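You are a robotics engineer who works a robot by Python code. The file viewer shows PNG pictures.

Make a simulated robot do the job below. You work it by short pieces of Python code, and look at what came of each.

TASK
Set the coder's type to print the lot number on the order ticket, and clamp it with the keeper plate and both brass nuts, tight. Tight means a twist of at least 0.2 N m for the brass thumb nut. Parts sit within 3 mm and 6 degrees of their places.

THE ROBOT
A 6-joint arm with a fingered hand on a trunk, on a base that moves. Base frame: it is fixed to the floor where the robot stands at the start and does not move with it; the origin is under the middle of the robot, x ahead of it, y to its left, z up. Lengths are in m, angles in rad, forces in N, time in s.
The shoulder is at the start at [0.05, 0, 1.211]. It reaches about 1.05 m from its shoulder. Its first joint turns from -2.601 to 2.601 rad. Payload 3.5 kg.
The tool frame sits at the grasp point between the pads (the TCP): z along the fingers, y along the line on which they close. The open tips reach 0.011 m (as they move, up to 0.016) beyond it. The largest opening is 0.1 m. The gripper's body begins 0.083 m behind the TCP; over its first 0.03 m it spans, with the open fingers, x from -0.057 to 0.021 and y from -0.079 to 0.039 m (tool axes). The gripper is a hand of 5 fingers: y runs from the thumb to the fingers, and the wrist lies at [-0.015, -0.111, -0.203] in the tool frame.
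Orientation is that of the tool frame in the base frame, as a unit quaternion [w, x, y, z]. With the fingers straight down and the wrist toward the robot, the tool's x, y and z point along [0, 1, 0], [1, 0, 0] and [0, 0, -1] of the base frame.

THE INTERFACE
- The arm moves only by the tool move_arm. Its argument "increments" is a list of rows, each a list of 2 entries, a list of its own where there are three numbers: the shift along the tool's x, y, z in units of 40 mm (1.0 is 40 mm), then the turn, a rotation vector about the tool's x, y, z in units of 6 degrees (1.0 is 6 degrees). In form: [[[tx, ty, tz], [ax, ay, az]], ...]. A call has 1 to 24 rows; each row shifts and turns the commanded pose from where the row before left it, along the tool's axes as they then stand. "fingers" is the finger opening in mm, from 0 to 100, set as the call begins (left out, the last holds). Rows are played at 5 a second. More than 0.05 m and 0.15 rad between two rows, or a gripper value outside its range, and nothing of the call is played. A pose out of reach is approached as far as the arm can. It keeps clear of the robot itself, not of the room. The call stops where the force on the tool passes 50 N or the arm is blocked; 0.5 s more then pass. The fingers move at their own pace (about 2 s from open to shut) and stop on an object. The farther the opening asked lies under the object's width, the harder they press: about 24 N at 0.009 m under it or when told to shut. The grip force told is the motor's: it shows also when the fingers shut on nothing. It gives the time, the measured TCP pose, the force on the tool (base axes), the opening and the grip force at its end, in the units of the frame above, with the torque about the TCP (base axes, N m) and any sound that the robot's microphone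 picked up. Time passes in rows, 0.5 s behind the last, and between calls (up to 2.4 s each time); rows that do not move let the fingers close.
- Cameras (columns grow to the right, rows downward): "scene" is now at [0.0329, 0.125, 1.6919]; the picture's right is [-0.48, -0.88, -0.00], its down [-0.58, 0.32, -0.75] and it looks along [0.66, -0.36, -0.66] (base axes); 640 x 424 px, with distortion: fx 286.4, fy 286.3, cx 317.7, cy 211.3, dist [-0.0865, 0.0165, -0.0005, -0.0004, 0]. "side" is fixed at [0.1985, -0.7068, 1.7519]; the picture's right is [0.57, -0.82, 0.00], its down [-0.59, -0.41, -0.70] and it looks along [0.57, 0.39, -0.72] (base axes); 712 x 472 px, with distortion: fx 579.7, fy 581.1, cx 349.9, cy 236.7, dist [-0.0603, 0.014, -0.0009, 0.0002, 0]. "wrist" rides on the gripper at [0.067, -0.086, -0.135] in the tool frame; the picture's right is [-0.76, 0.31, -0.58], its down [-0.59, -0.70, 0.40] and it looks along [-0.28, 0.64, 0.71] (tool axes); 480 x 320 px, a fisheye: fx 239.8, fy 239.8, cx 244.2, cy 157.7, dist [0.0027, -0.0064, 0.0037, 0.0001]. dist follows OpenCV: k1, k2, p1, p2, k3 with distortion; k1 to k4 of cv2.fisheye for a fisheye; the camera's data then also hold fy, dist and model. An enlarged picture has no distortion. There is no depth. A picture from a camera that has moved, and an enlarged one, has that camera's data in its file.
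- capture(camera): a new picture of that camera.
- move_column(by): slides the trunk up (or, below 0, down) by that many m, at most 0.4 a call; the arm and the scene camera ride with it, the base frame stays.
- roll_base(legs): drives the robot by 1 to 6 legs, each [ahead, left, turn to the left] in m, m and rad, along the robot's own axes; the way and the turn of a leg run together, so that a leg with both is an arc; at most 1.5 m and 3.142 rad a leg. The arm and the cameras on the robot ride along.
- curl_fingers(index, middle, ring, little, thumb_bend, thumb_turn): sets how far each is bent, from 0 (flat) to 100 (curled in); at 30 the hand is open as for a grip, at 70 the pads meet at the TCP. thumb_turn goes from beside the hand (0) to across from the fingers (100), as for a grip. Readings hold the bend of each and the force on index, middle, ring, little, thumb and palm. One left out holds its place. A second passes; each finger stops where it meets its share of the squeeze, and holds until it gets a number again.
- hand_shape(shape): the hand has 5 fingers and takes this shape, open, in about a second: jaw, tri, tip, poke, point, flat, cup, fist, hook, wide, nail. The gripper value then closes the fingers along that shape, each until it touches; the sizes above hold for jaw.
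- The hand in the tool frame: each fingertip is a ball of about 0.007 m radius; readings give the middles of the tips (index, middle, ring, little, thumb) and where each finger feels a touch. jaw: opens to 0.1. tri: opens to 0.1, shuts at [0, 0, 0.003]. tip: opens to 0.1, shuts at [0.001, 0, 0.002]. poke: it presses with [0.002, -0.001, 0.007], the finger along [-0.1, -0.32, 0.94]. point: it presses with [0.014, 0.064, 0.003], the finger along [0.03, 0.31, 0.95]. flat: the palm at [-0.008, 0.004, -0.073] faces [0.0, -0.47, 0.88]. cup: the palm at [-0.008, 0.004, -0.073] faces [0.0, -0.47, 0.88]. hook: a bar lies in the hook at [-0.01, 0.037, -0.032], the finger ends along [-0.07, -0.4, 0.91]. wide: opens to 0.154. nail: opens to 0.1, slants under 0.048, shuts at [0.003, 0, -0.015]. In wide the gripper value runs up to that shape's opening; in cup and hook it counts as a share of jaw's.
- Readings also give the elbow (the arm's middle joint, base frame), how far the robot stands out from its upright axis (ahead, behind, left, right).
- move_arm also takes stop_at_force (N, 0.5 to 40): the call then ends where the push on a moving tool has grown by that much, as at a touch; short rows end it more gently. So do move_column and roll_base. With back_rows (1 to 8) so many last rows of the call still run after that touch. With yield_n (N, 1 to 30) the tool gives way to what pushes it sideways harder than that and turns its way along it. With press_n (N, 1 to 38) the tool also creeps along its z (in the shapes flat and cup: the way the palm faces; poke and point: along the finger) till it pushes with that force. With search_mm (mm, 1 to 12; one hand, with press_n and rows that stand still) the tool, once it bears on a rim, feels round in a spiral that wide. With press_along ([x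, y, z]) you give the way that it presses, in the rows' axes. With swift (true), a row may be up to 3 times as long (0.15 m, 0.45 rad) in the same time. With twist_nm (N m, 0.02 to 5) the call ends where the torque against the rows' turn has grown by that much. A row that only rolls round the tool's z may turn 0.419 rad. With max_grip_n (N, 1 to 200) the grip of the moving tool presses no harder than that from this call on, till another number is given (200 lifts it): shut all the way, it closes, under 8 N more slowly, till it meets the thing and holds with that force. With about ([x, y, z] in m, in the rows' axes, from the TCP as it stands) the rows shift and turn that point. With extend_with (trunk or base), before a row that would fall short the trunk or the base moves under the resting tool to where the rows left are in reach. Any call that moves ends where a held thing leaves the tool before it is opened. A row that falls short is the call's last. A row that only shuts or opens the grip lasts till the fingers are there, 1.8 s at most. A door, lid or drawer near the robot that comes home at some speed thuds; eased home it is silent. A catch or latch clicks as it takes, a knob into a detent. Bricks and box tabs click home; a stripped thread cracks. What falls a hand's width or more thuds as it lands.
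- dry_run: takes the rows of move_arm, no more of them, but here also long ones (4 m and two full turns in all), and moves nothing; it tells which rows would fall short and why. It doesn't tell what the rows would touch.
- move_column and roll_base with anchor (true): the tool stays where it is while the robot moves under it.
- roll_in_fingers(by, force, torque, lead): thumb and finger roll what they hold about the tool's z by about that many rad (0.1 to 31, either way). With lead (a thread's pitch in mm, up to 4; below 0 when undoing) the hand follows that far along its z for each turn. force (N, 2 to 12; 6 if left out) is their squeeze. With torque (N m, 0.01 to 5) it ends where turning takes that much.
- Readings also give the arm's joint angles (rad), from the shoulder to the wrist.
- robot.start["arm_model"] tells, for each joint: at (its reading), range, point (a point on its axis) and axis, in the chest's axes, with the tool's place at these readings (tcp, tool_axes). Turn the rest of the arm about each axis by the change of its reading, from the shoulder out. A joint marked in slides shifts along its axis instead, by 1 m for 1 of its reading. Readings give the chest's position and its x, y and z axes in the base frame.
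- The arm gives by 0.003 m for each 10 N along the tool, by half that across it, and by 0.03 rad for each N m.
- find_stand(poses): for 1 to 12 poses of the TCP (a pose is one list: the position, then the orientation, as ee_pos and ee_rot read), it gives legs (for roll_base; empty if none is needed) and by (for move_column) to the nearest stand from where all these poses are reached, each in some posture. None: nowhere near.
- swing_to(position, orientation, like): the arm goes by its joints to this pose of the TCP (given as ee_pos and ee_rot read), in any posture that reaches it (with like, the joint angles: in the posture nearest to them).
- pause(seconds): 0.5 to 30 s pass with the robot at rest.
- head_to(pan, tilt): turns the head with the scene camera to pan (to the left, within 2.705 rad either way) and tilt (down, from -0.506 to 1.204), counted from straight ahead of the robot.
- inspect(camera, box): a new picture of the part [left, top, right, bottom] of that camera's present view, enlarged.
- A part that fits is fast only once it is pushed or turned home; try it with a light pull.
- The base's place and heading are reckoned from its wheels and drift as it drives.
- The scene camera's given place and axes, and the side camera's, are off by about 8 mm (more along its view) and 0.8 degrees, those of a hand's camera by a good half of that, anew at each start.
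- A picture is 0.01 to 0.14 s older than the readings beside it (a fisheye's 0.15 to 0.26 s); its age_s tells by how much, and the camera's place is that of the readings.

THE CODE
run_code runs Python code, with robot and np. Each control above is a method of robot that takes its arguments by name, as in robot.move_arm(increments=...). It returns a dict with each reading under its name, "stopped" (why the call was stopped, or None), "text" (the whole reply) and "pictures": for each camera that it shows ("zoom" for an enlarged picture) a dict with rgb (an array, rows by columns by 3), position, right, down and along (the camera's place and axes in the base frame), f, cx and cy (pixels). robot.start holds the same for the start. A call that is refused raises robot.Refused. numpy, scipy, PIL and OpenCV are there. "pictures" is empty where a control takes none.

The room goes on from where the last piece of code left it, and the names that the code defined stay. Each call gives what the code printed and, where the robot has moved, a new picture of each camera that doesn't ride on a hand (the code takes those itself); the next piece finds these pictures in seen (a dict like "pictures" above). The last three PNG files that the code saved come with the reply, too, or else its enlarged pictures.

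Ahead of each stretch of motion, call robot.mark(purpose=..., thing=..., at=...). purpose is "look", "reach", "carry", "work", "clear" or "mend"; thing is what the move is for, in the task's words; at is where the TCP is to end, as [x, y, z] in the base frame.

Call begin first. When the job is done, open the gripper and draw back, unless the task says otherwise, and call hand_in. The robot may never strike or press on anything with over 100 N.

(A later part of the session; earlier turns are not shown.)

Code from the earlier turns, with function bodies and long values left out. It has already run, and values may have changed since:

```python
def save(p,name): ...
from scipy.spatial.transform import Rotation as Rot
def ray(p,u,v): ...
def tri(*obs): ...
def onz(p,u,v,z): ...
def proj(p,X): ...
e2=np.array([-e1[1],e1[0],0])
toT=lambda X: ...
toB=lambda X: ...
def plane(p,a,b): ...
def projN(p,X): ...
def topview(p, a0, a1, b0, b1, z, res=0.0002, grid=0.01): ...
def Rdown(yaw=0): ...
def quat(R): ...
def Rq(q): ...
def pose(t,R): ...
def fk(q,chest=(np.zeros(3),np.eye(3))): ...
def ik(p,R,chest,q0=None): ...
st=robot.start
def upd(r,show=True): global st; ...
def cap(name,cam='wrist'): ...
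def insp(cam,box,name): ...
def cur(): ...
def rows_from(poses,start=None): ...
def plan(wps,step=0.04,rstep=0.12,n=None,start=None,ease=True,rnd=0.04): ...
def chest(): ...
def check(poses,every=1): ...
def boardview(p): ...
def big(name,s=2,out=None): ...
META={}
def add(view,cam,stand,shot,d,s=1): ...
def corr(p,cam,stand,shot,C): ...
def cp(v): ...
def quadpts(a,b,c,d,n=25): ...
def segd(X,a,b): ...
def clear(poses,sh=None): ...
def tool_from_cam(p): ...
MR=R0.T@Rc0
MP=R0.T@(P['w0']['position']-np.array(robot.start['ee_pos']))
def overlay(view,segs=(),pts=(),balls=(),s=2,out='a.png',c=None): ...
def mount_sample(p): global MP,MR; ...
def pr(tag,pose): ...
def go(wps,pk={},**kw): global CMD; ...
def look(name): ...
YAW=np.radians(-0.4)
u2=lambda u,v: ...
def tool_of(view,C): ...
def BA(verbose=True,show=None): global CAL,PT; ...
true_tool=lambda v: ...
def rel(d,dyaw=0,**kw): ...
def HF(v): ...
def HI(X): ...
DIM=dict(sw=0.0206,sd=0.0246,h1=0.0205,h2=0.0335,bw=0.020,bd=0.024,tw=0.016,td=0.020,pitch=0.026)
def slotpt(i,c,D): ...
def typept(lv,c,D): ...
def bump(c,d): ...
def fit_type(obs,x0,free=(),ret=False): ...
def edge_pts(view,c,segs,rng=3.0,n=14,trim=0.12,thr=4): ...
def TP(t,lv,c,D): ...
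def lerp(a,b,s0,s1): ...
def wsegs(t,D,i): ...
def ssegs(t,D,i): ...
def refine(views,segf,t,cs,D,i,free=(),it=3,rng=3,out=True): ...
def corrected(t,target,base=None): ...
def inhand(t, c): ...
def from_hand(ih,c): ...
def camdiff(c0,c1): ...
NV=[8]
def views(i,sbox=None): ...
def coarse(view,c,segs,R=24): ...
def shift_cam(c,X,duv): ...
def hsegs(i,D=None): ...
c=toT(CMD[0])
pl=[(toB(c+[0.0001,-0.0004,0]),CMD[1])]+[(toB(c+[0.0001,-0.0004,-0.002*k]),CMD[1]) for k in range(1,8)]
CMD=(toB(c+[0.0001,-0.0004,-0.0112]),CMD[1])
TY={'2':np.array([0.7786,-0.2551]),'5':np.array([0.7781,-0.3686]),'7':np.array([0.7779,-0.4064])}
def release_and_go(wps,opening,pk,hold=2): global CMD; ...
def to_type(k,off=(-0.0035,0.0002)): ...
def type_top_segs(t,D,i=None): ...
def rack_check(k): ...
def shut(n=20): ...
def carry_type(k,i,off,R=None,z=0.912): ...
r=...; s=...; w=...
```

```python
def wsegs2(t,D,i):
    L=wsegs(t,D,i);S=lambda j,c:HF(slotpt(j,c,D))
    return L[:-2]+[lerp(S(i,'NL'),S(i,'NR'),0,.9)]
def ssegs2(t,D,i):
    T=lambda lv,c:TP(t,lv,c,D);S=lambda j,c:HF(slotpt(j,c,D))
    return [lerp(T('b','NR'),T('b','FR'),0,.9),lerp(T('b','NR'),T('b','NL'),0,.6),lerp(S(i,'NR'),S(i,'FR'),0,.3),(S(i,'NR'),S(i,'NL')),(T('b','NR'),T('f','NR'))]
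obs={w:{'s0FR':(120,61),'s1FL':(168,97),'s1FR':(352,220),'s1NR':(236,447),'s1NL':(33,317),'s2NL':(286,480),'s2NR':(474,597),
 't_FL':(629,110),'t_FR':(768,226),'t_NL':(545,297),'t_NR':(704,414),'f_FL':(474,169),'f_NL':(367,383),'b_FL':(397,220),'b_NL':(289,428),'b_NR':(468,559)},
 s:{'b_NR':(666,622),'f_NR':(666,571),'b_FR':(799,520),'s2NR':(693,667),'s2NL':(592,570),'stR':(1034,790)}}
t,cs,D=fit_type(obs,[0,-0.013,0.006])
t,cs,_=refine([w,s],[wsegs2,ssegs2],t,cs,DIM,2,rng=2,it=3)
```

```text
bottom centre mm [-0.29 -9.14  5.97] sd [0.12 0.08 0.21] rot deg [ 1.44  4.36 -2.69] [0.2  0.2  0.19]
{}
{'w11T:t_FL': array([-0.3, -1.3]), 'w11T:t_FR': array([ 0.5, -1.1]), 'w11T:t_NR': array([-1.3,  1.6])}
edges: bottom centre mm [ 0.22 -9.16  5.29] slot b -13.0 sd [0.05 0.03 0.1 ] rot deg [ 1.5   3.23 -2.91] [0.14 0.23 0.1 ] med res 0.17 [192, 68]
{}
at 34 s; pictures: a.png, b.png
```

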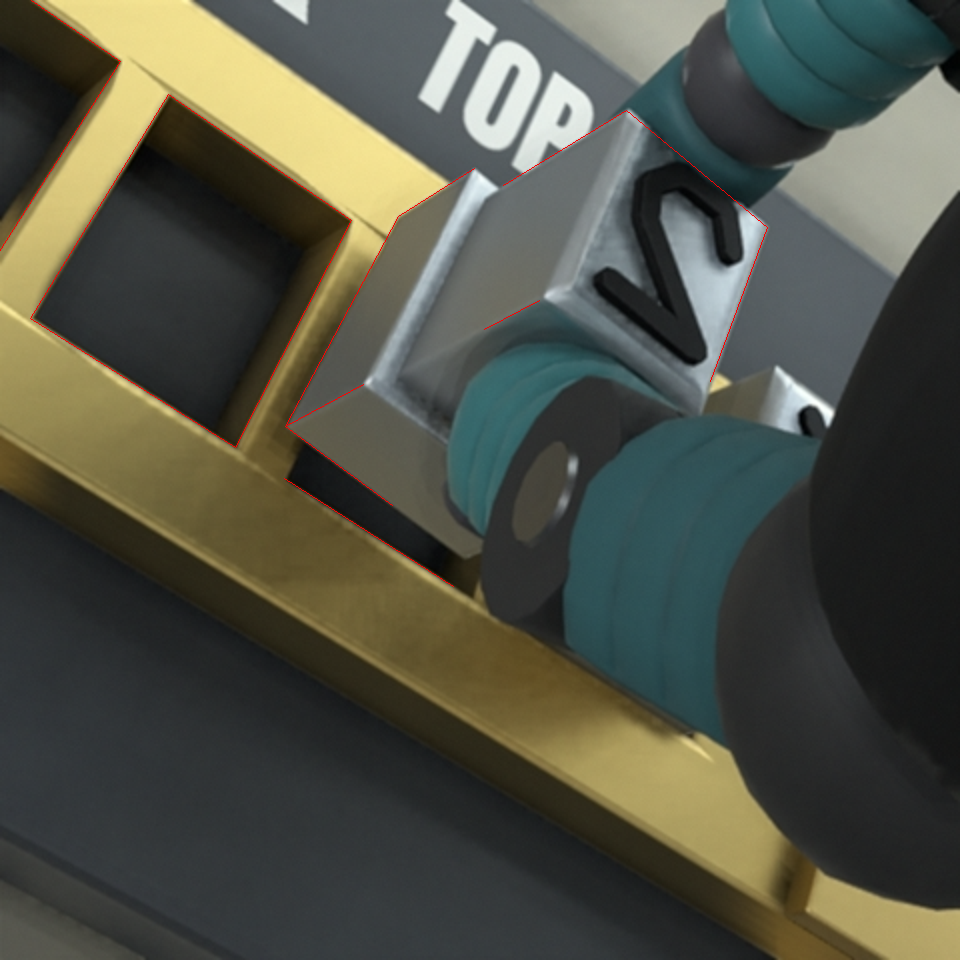

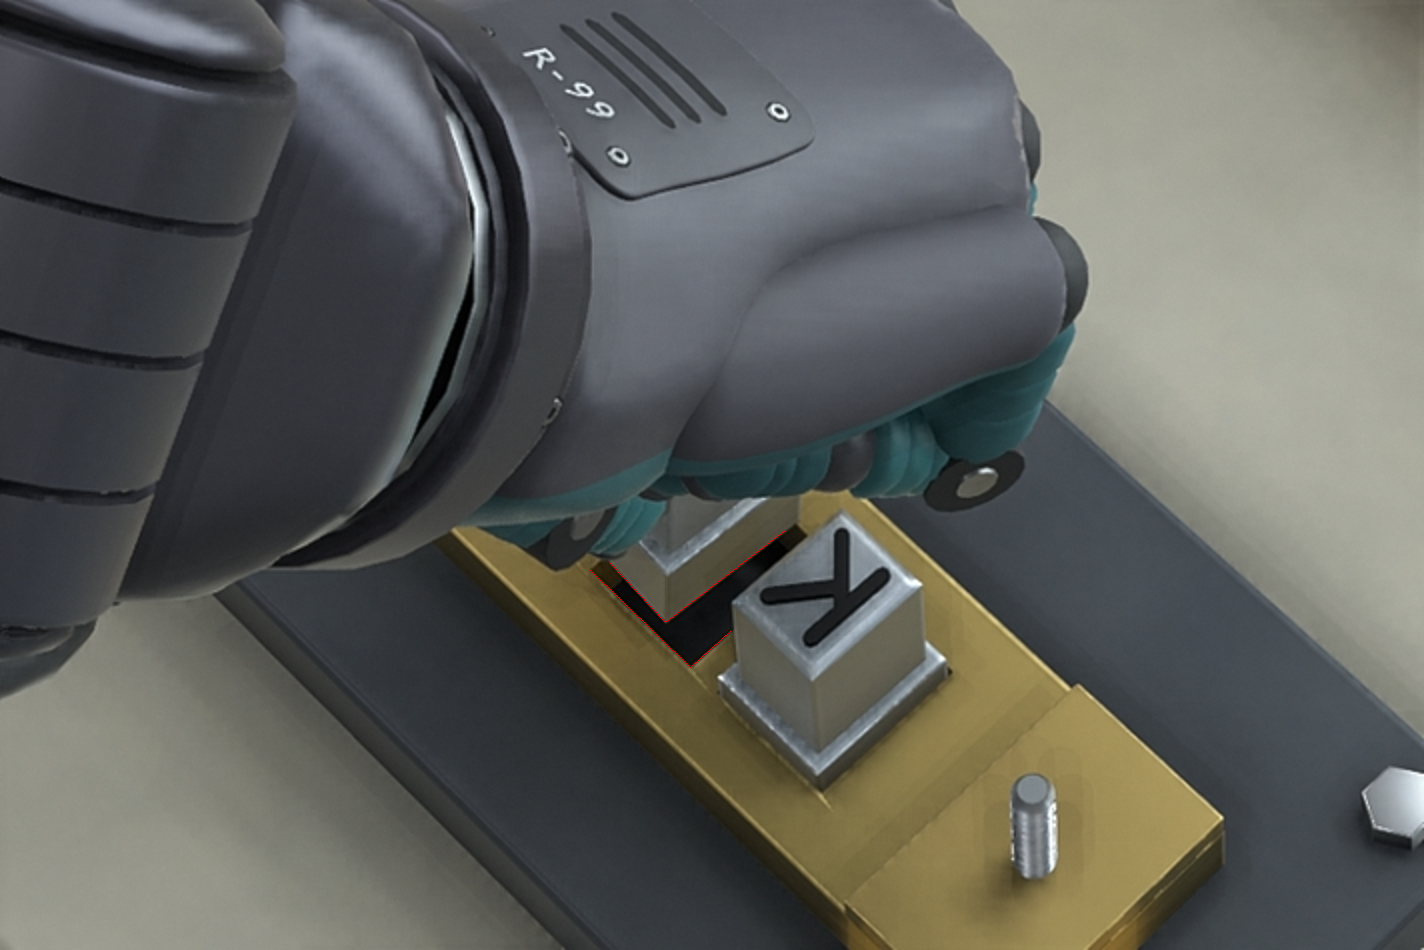

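```python
t[3:]=np.radians([1.5,3.6,-2.8]);t[:3]=[0.0,-0.00915,0.0055]
IH=inhand(t,cs[0]);DW=camdiff(cp(w),cs[0])*0;DS=camdiff(cp(s),cs[1])
def hsegs(i,D=None):
    D=D or DIM;S=lambda j,c:HF(slotpt(j,c,D));L=[]
    for j in range(max(0,i-2),i): L+=[(S(j,'FL'),S(j,'FR')),(S(j,'FL'),S(j,'NL')),(S(j,'NL'),S(j,'NR')),(S(j,'FR'),S(j,'NR'))]
    return L
def measure(i,w,s,wf=None,sf=None,hs=None):
    wf=wf or wsegs2;sf=sf or ssegs2
    c0=cp(w);duv=coarse(w,c0,hs or hsegs(i));c1=shift_cam(c0,HF([0,(2.5-i)*0.026,0]),duv)
    t0=from_hand(IH,c1);d2=coarse(w,c1,wsegs(t0,DIM,i)[:8],R=12);print('holder shift',duv,'type shift',d2)
    t0[:3]=HI(HF(t0[:3])+(c1['right']*d2[0]+c1['down']*d2[1])*0.18/c1['f'])
    return refine([w,s],[wf,sf],t0,[c1,bump(cp(s),DS)],DIM,i,rng=2.5,it=4)
r=go([corrected(t,[0,-0.013,0.003])],pk=dict(n=3),hold=2)
w,s=views(2);t,cs,_=measure(2,w,s)
```

```text
t 34.9 T [ 0.6071 -0.2901  0.9086] yaw 2.41 tilt [ 3.55 -1.25] F [ 0.8 -0.6 -0.6] Tq [-0.018 -0.013  0.03 ] open 0.0176 grip 20.2 stop None
holder shift [ 1. -4.] type shift [1. 1.]
edges: bottom centre mm [  1.37 -13.86   3.57] slot b -13.0 sd [0.07 0.04 0.13] rot deg [-0.3  -0.44  1.94] [0.13 0.23 0.09] med res 0.22 [183, 63]
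{}
at 35 s; pictures: scene, side, s12T.png, a.png, b.png
```

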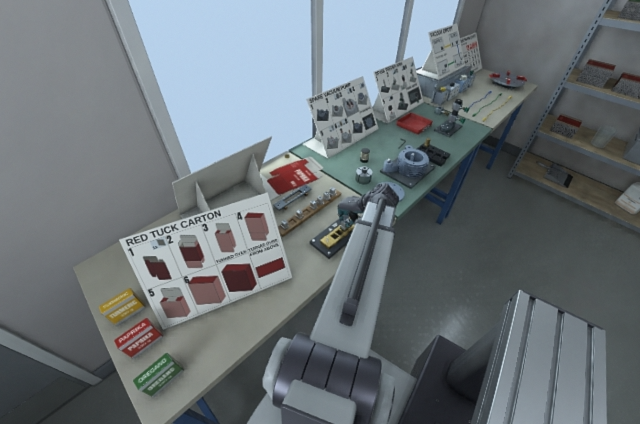

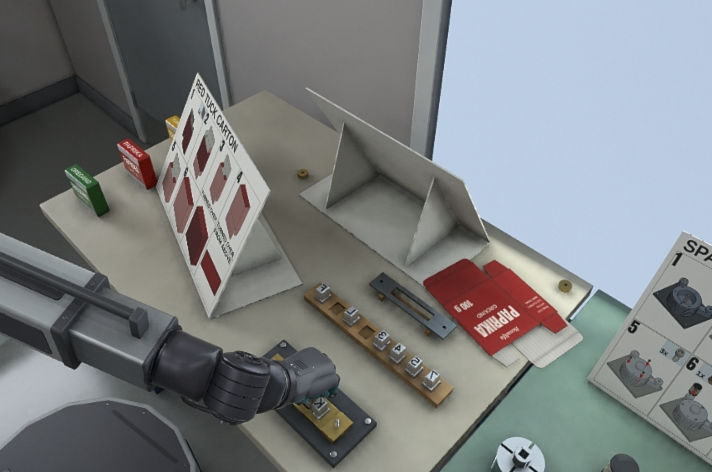

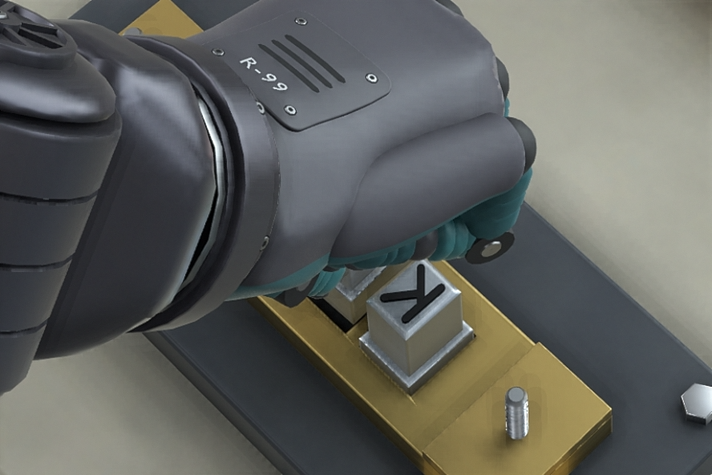

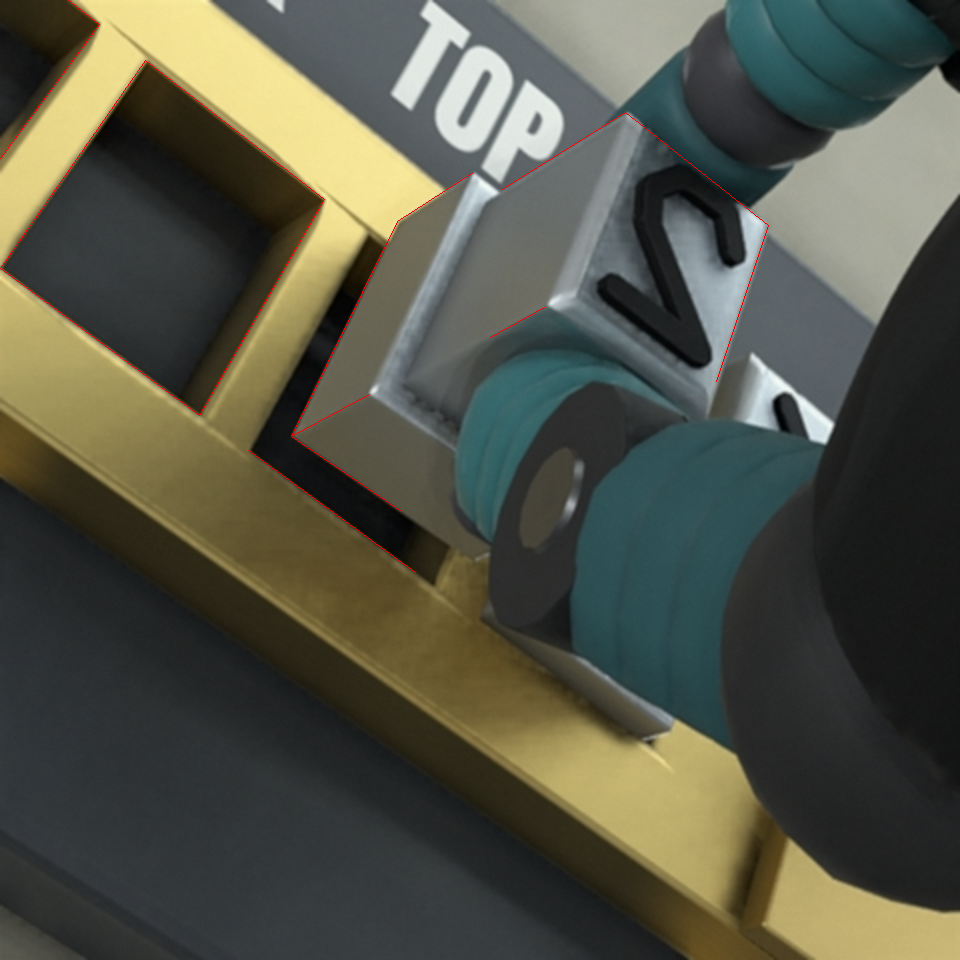

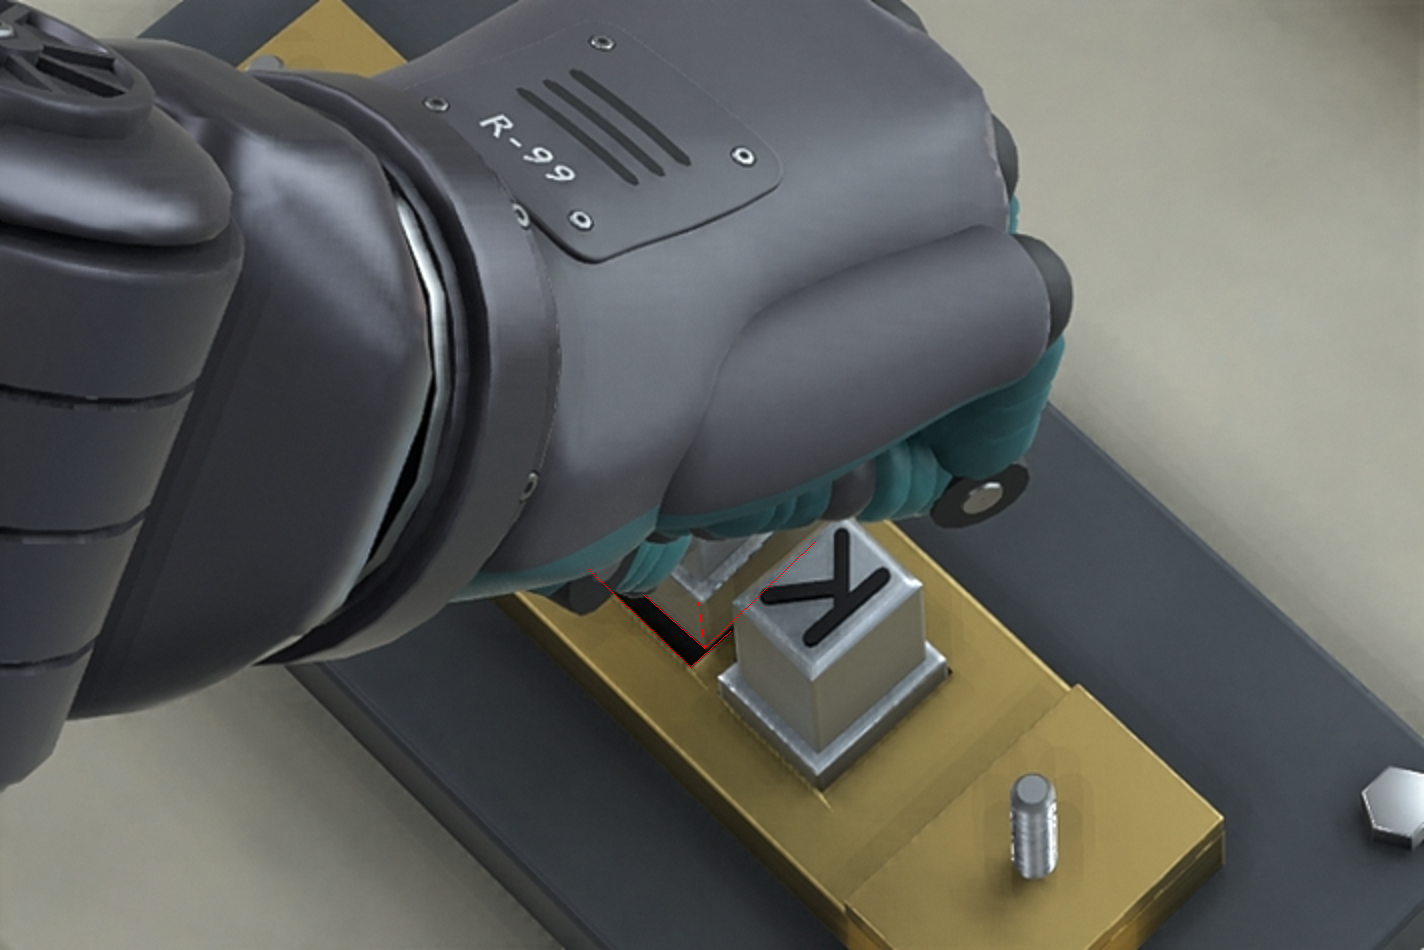

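```python
IH=inhand(t,cs[0])
r=go([corrected(t,[0,-0.013,0.0018])],pk=dict(n=2),hold=2);print(r['fingertips'][0],r['fingertips'][4])
w,s=views(2)
def ssegs3(t,D,i):
    T=lambda lv,c:TP(t,lv,c,D);S=lambda j,c:HF(slotpt(j,c,D))
    return [lerp(T('b','NR'),T('b','FR'),0,.25),lerp(T('b','NR'),T('b','NL'),0,.6),lerp(S(i,'NR'),S(i,'FR'),0,.3),lerp(S(i,'NR'),S(i,'NL'),0,.8),(T('b','NR'),T('f','NR'))]
t,cs,_=measure(2,w,s,sf=ssegs3)
```

```text
t 36.5 T [ 0.6046 -0.2897  0.9073] yaw 0.53 tilt [ 3.25 -0.93] F [ 0.5 -0.6  0.9] Tq [-0.012  0.008 -0.02 ] open 0.0176 grip 20.0 stop None
[0.0016, 0.0166, 0.0042] [0.0021, -0.0114, 0.0021]
holder shift [3. 6.] type shift [1. 1.]
edges: bottom centre mm [ -0.69 -12.45   2.24] slot b -13.0 sd [0.07 0.04 0.14] rot deg [-0.28 -0.06  1.24] [0.15 0.25 0.11] med res 0.24 [190, 48]
{}
at 37 s; pictures: scene, side, s13T.png, a.png, b.png
```

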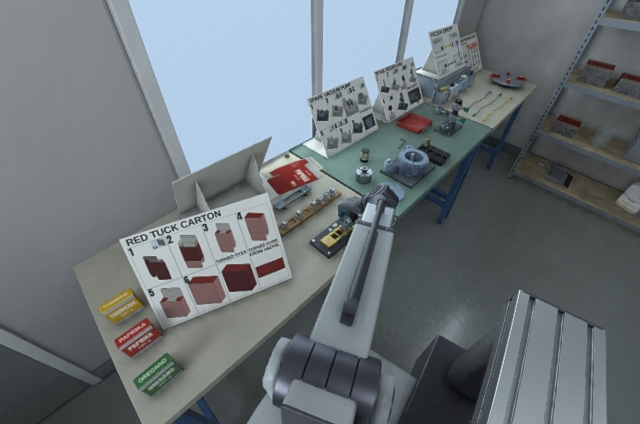

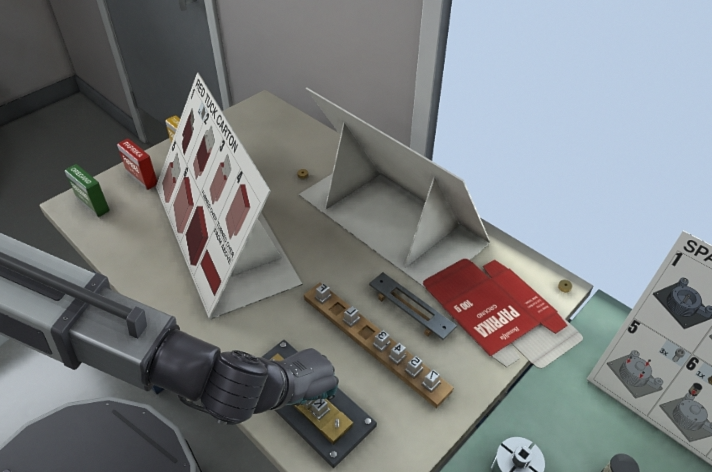

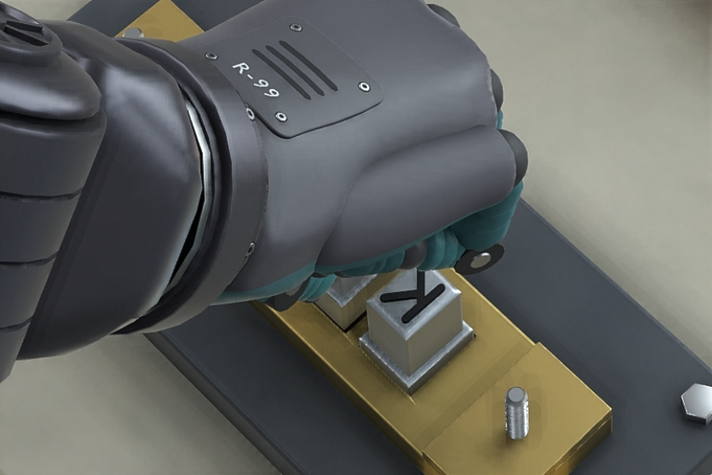

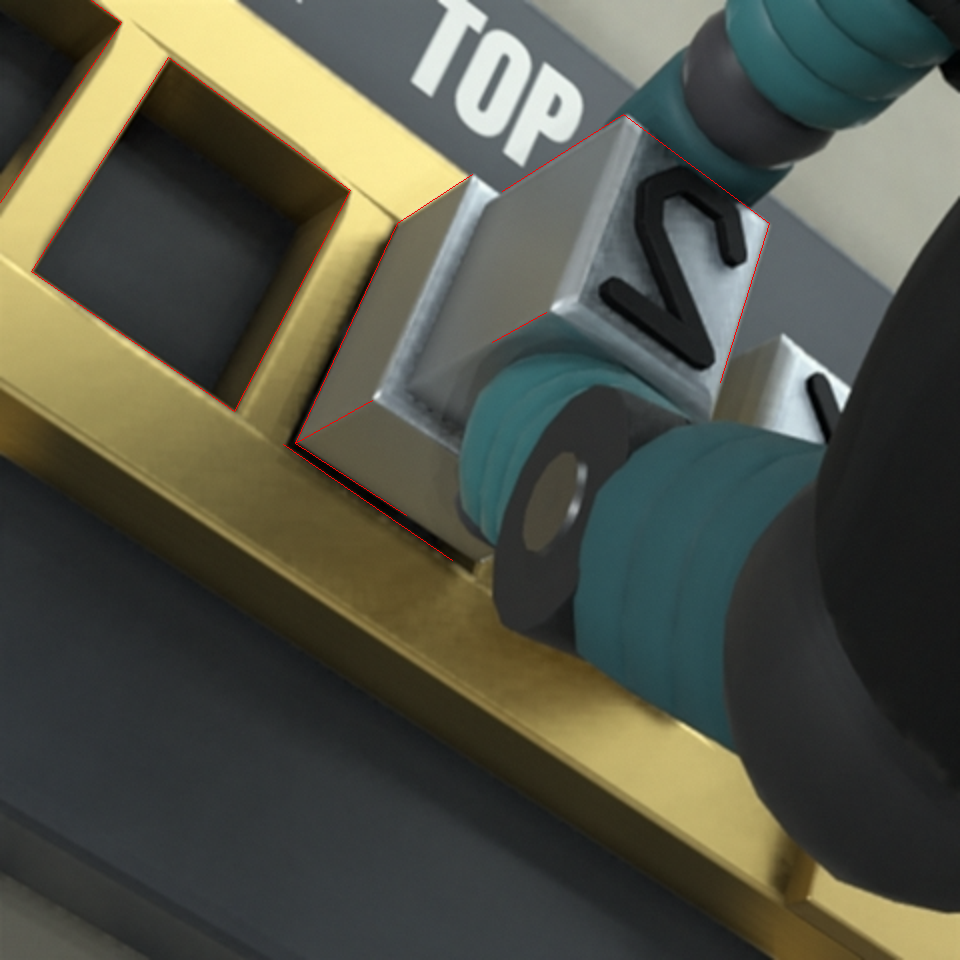

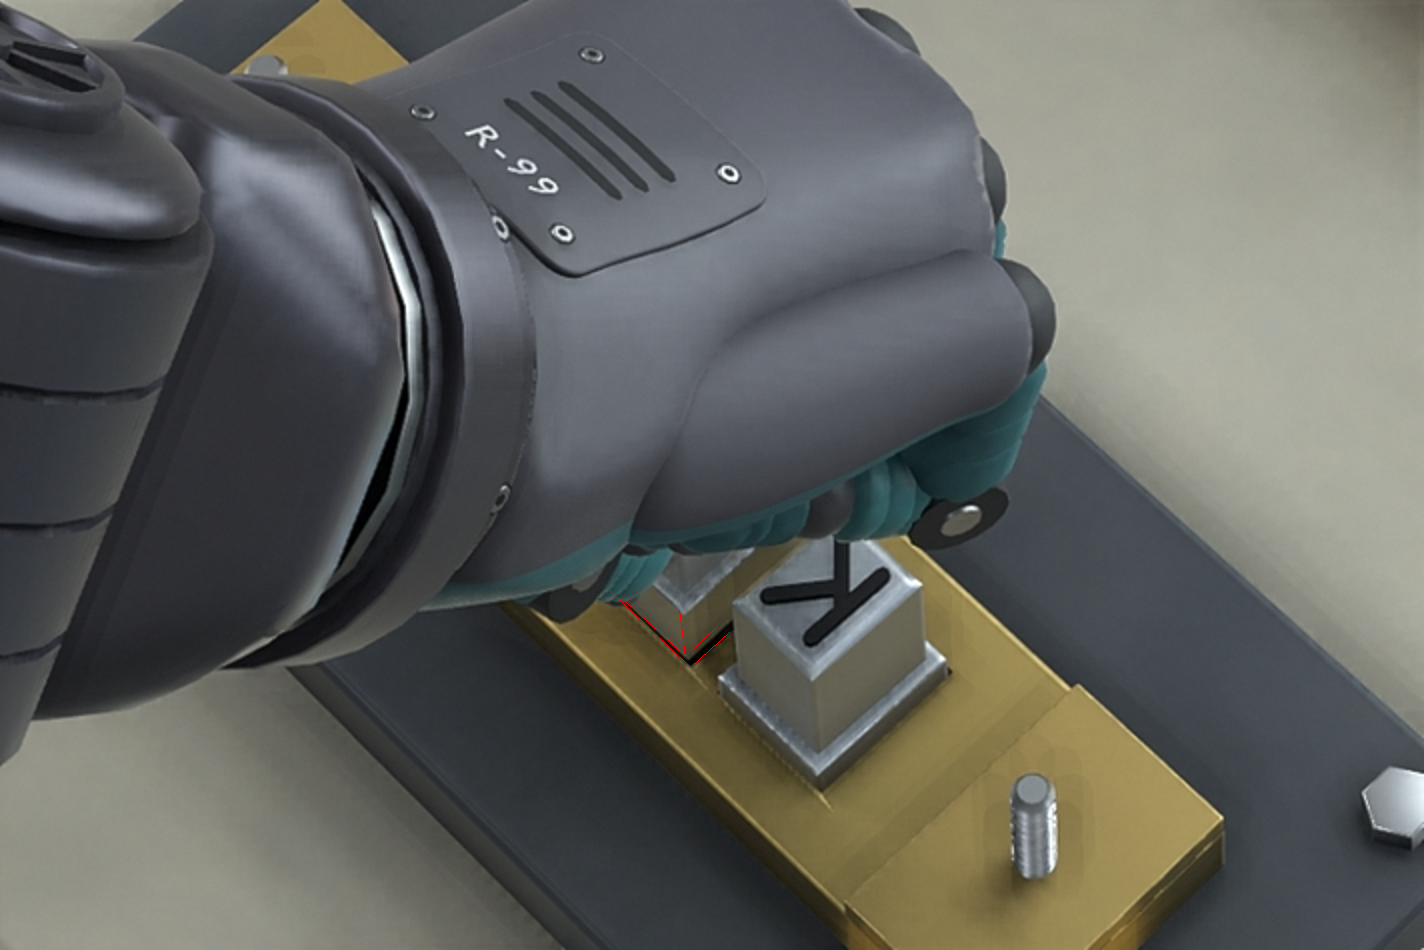

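```python
def insert(t,i,gain=0.7,dyaw=0,depth=0.0155):
    global CMD
    b=(1.5-i)*0.026;tt=t.copy();tt[5]+=dyaw
    c,R=corrected(tt,[t[0]*(1-gain),b+(t[1]-b)*(1-gain),t[2]])
    n=int(np.ceil(depth/0.002));pl=[(toB(c),R)]+[(toB(c+[0,0,-depth*k/n]),R) for k in range(1,n+1)]
    z0=st['ee_pos'][2];r=upd(robot.move_arm(increments=rows_from(pl,CMD),stop_at_force=4))
    dz=r['ee_pos'][2]-z0;CMD=(toB(c+[0,0,dz]),R) if r['stopped'] else pl[-1];print('sank mm %.1f'%(-dz*1000),r['finger forces'])
    return r
r=insert(t,2,dyaw=np.radians(0.4))
w,s=views(2);big(w);big(s)
```

```text
t 38.9 T [ 0.6046 -0.2892  0.8957] yaw -1.27 tilt [ 3.31 -0.89] F [1.  0.5 0.7] Tq [ 0.008 -0.049  0.   ] open 0.0179 grip 20.3 stop stopped in row 9: the force on the tool changed by as much as was asked; the commanded pose now lies on the row's line, as far along as the tool got
sank mm 11.6 [18.1, 0.1, 0.0, 0.1, 17.0, 0.0]
at 39 s; pictures: scene, side, s14T.png, w14T_b.png, s14T_b.png
```

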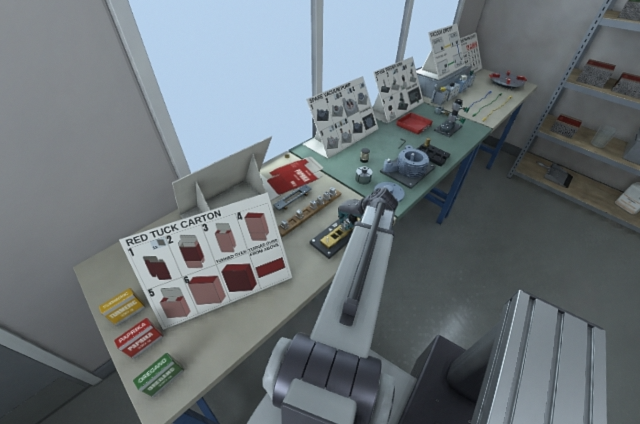

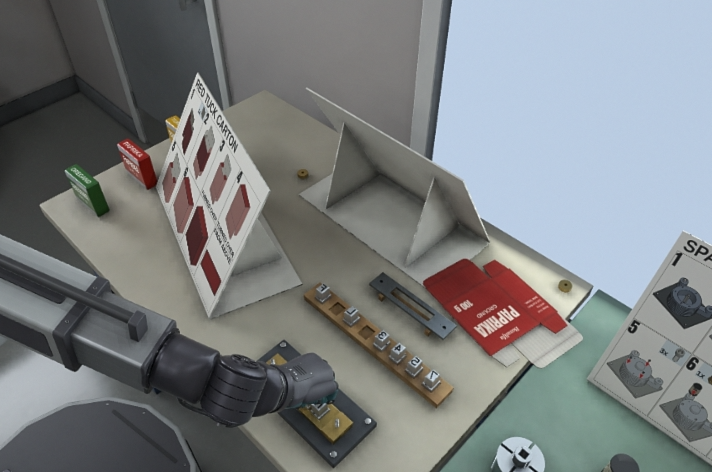

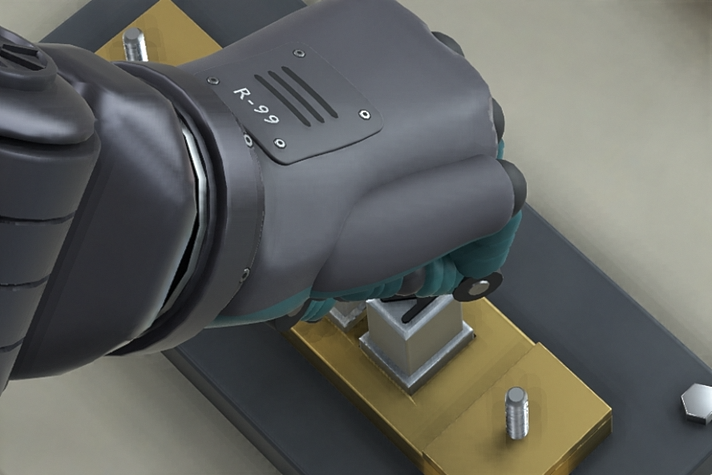

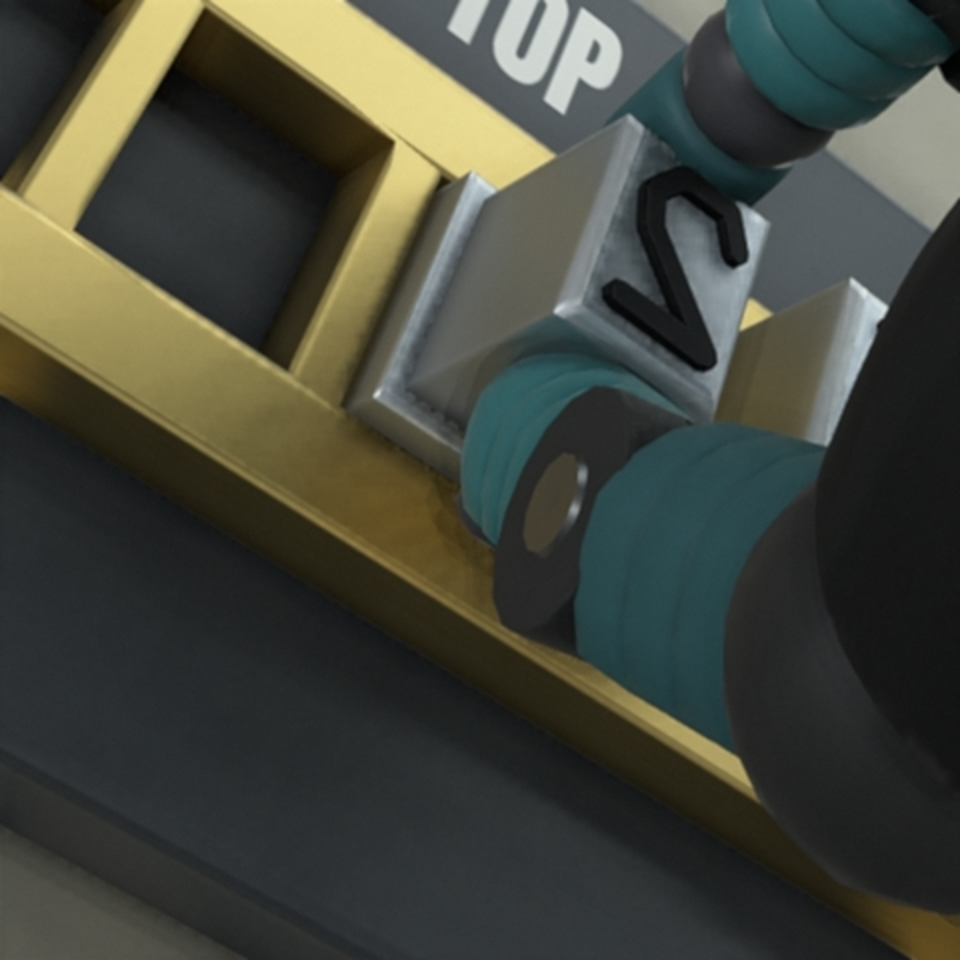

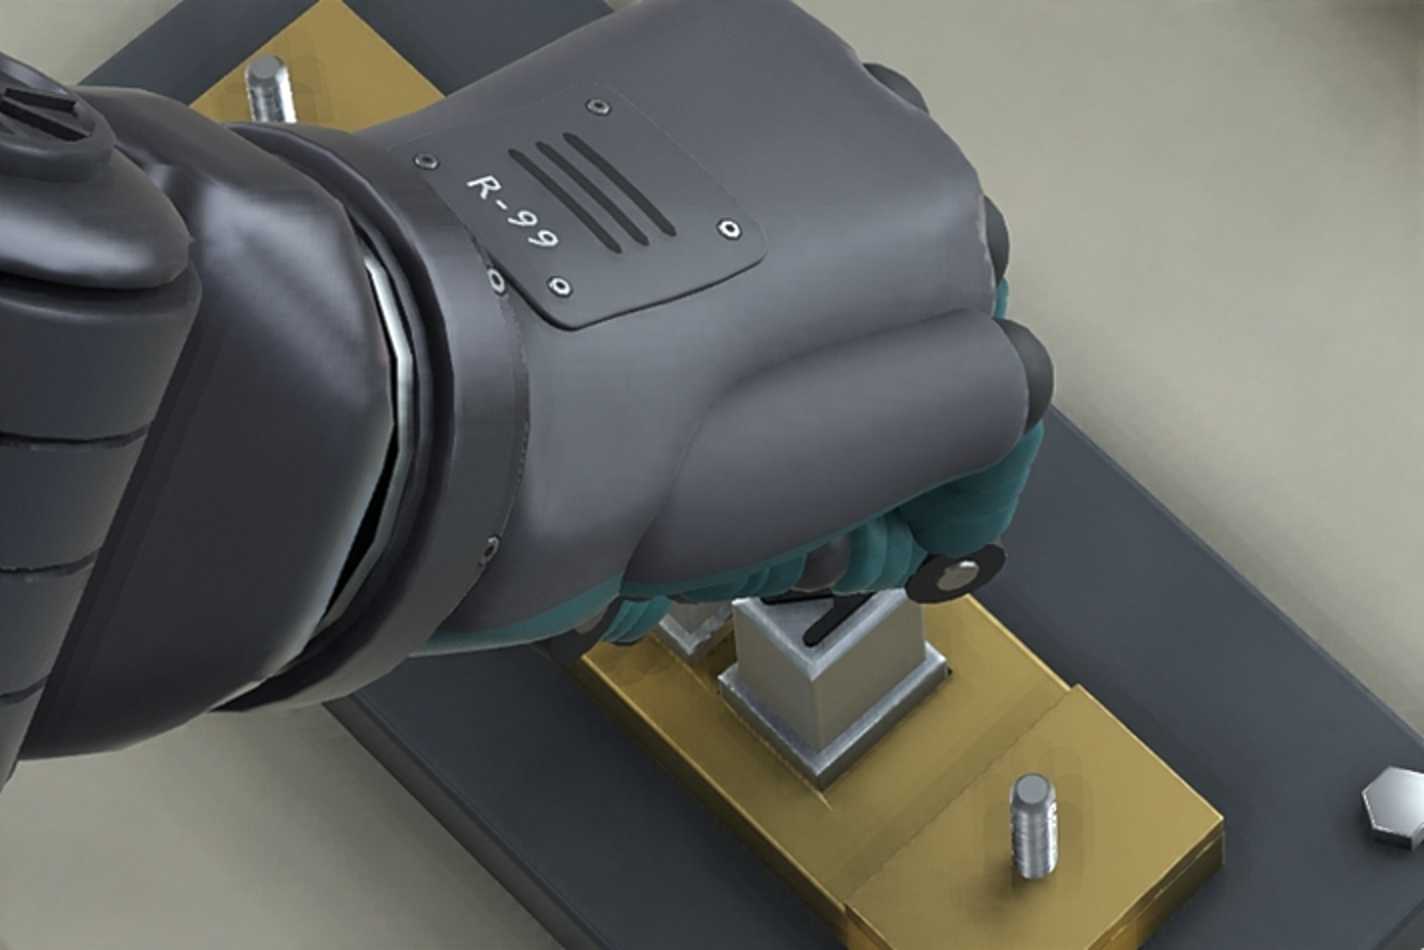

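```python
pr('cmd at seat',CMD)
RG=Rot.from_rotvec(-np.radians(3.3)*e2).as_matrix()@Rdown(np.radians(-0.9));pr('RG',(CMD[0],RG))
def to_type(k,off=(-0.005,0.0006),z=0.8895):
    c=toT(CMD[0]);g=TY[k]+off
    robot.mark(purpose='reach',thing='type '+k,at=list(map(float,toB([g[0],g[1],z]))))
    return release_and_go([([c[0],c[1],0.935],CMD[1]),([g[0],g[1],0.935],RG),([g[0],g[1],z],RG)],34,dict(step=0.028,rnd=0.02))
r=to_type('7');rack_check('7')
```

```text
cmd at seat [ 0.6033 -0.289   0.896 ] yaw -1.16 tilt [ 3.05 -1.06]
RG [ 0.6033 -0.289   0.896 ] yaw -0.90 tilt [ 3.3 -0. ]
t 43.0 T [ 0.7733 -0.4091  0.8884] yaw -0.97 tilt [3.16 0.16] F [ 0.6  1.1 -0.1] Tq [-0.01  -0.002  0.01 ] open 0.0311 grip 0.1 stop None
shift px [7. 4.] type top in tool mm [ 1.5  4.6 -4.4]
at 43 s; pictures: scene, side, w15T.png, a.png
```

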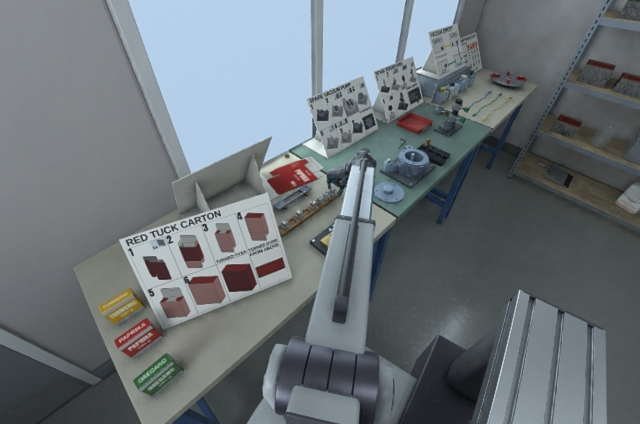

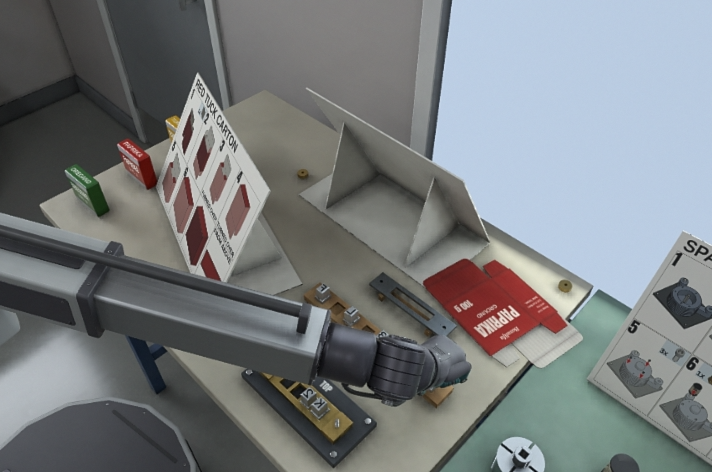

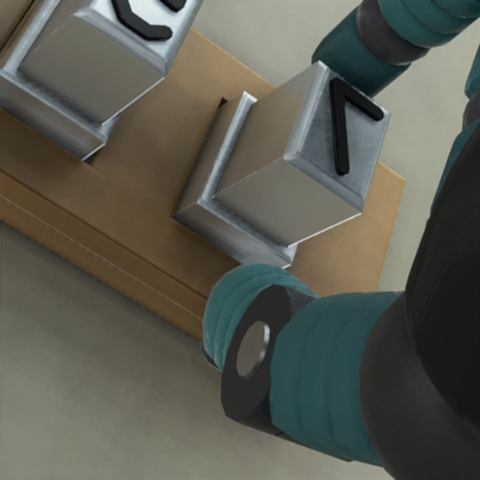

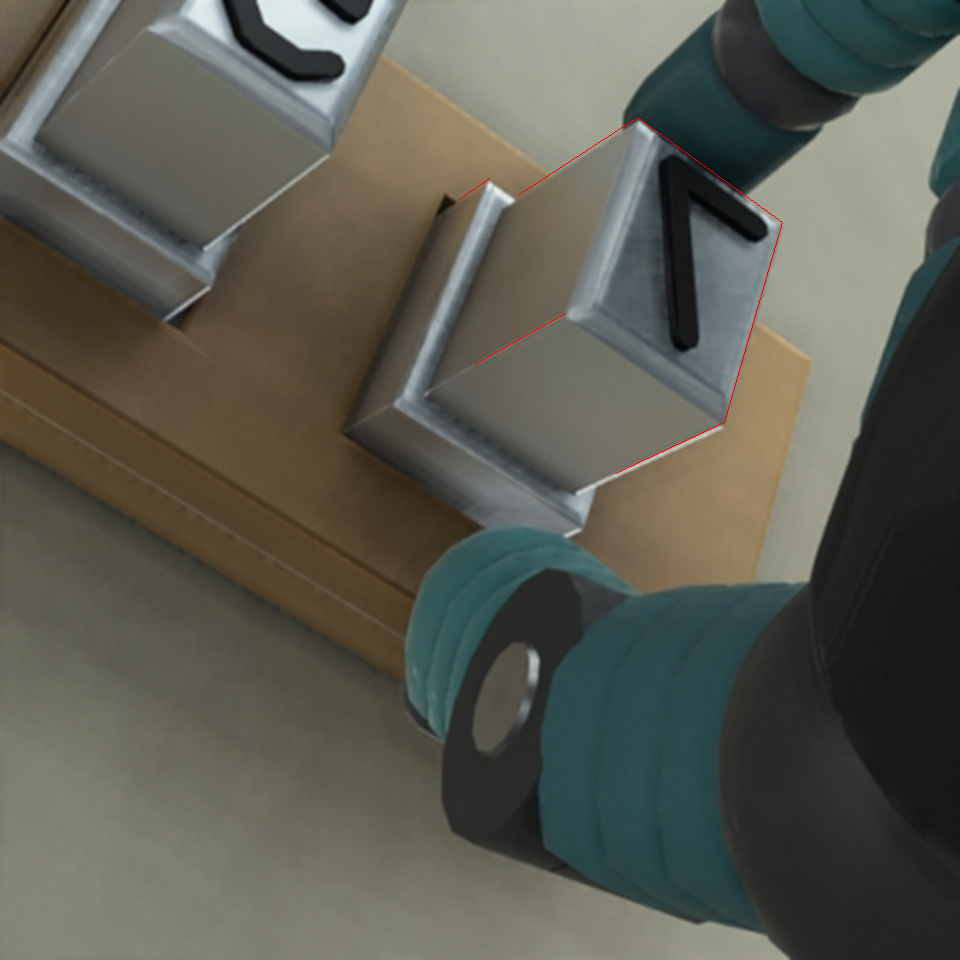

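```python
c=toT(CMD[0]);pl=[(toB(c+[0.002,0.0005,0]),CMD[1])];pl=pl*5
r=upd(robot.move_arm(increments=rows_from(pl,CMD),fingers=0,max_grip_n=20));CMD=pl[-1];print(r['finger forces'],r['touch'],r['fingertips'][0],r['fingertips'][4])
if min(r['finger forces'][0],r['finger forces'][4])>8:
    r=carry_type('7',1,np.array([-0.0048,-0.0010]),R=RG,z=0.9105)
    w,s=views(1);big(w);big(s)
```

```text
t 44.5 T [ 0.7753 -0.4082  0.8886] yaw -0.97 tilt [3.16 0.16] F [-0.  -0.5 -0.5] Tq [ 0.002 -0.01   0.02 ] open 0.0152 grip 19.8 stop None
[18.4, 0.1, 0.0, 0.0, 17.8, 0.0] [[0.0009, 0.0103, 0.0029], None, None, None, [0.0, -0.0085, 0.0017]] [0.001, 0.0153, 0.0032] [0.0009, -0.0128, 0.002]
t 48.0 T [ 0.6056 -0.2623  0.9114] yaw -0.97 tilt [ 3.17 -0.  ] F [0.3 0.1 0. ] Tq [-0.015  0.028  0.02 ] open 0.0151 grip 20.1 stop None
[17.8, 0.1, 0.0, 0.0, 17.8, 0.0] [[0.0011, 0.0105, 0.0028], None, None, None, [0.0011, -0.0081, 0.0019]]
at 48 s; pictures: scene, side, s16T.png, w16T_b.png, s16T_b.png
```

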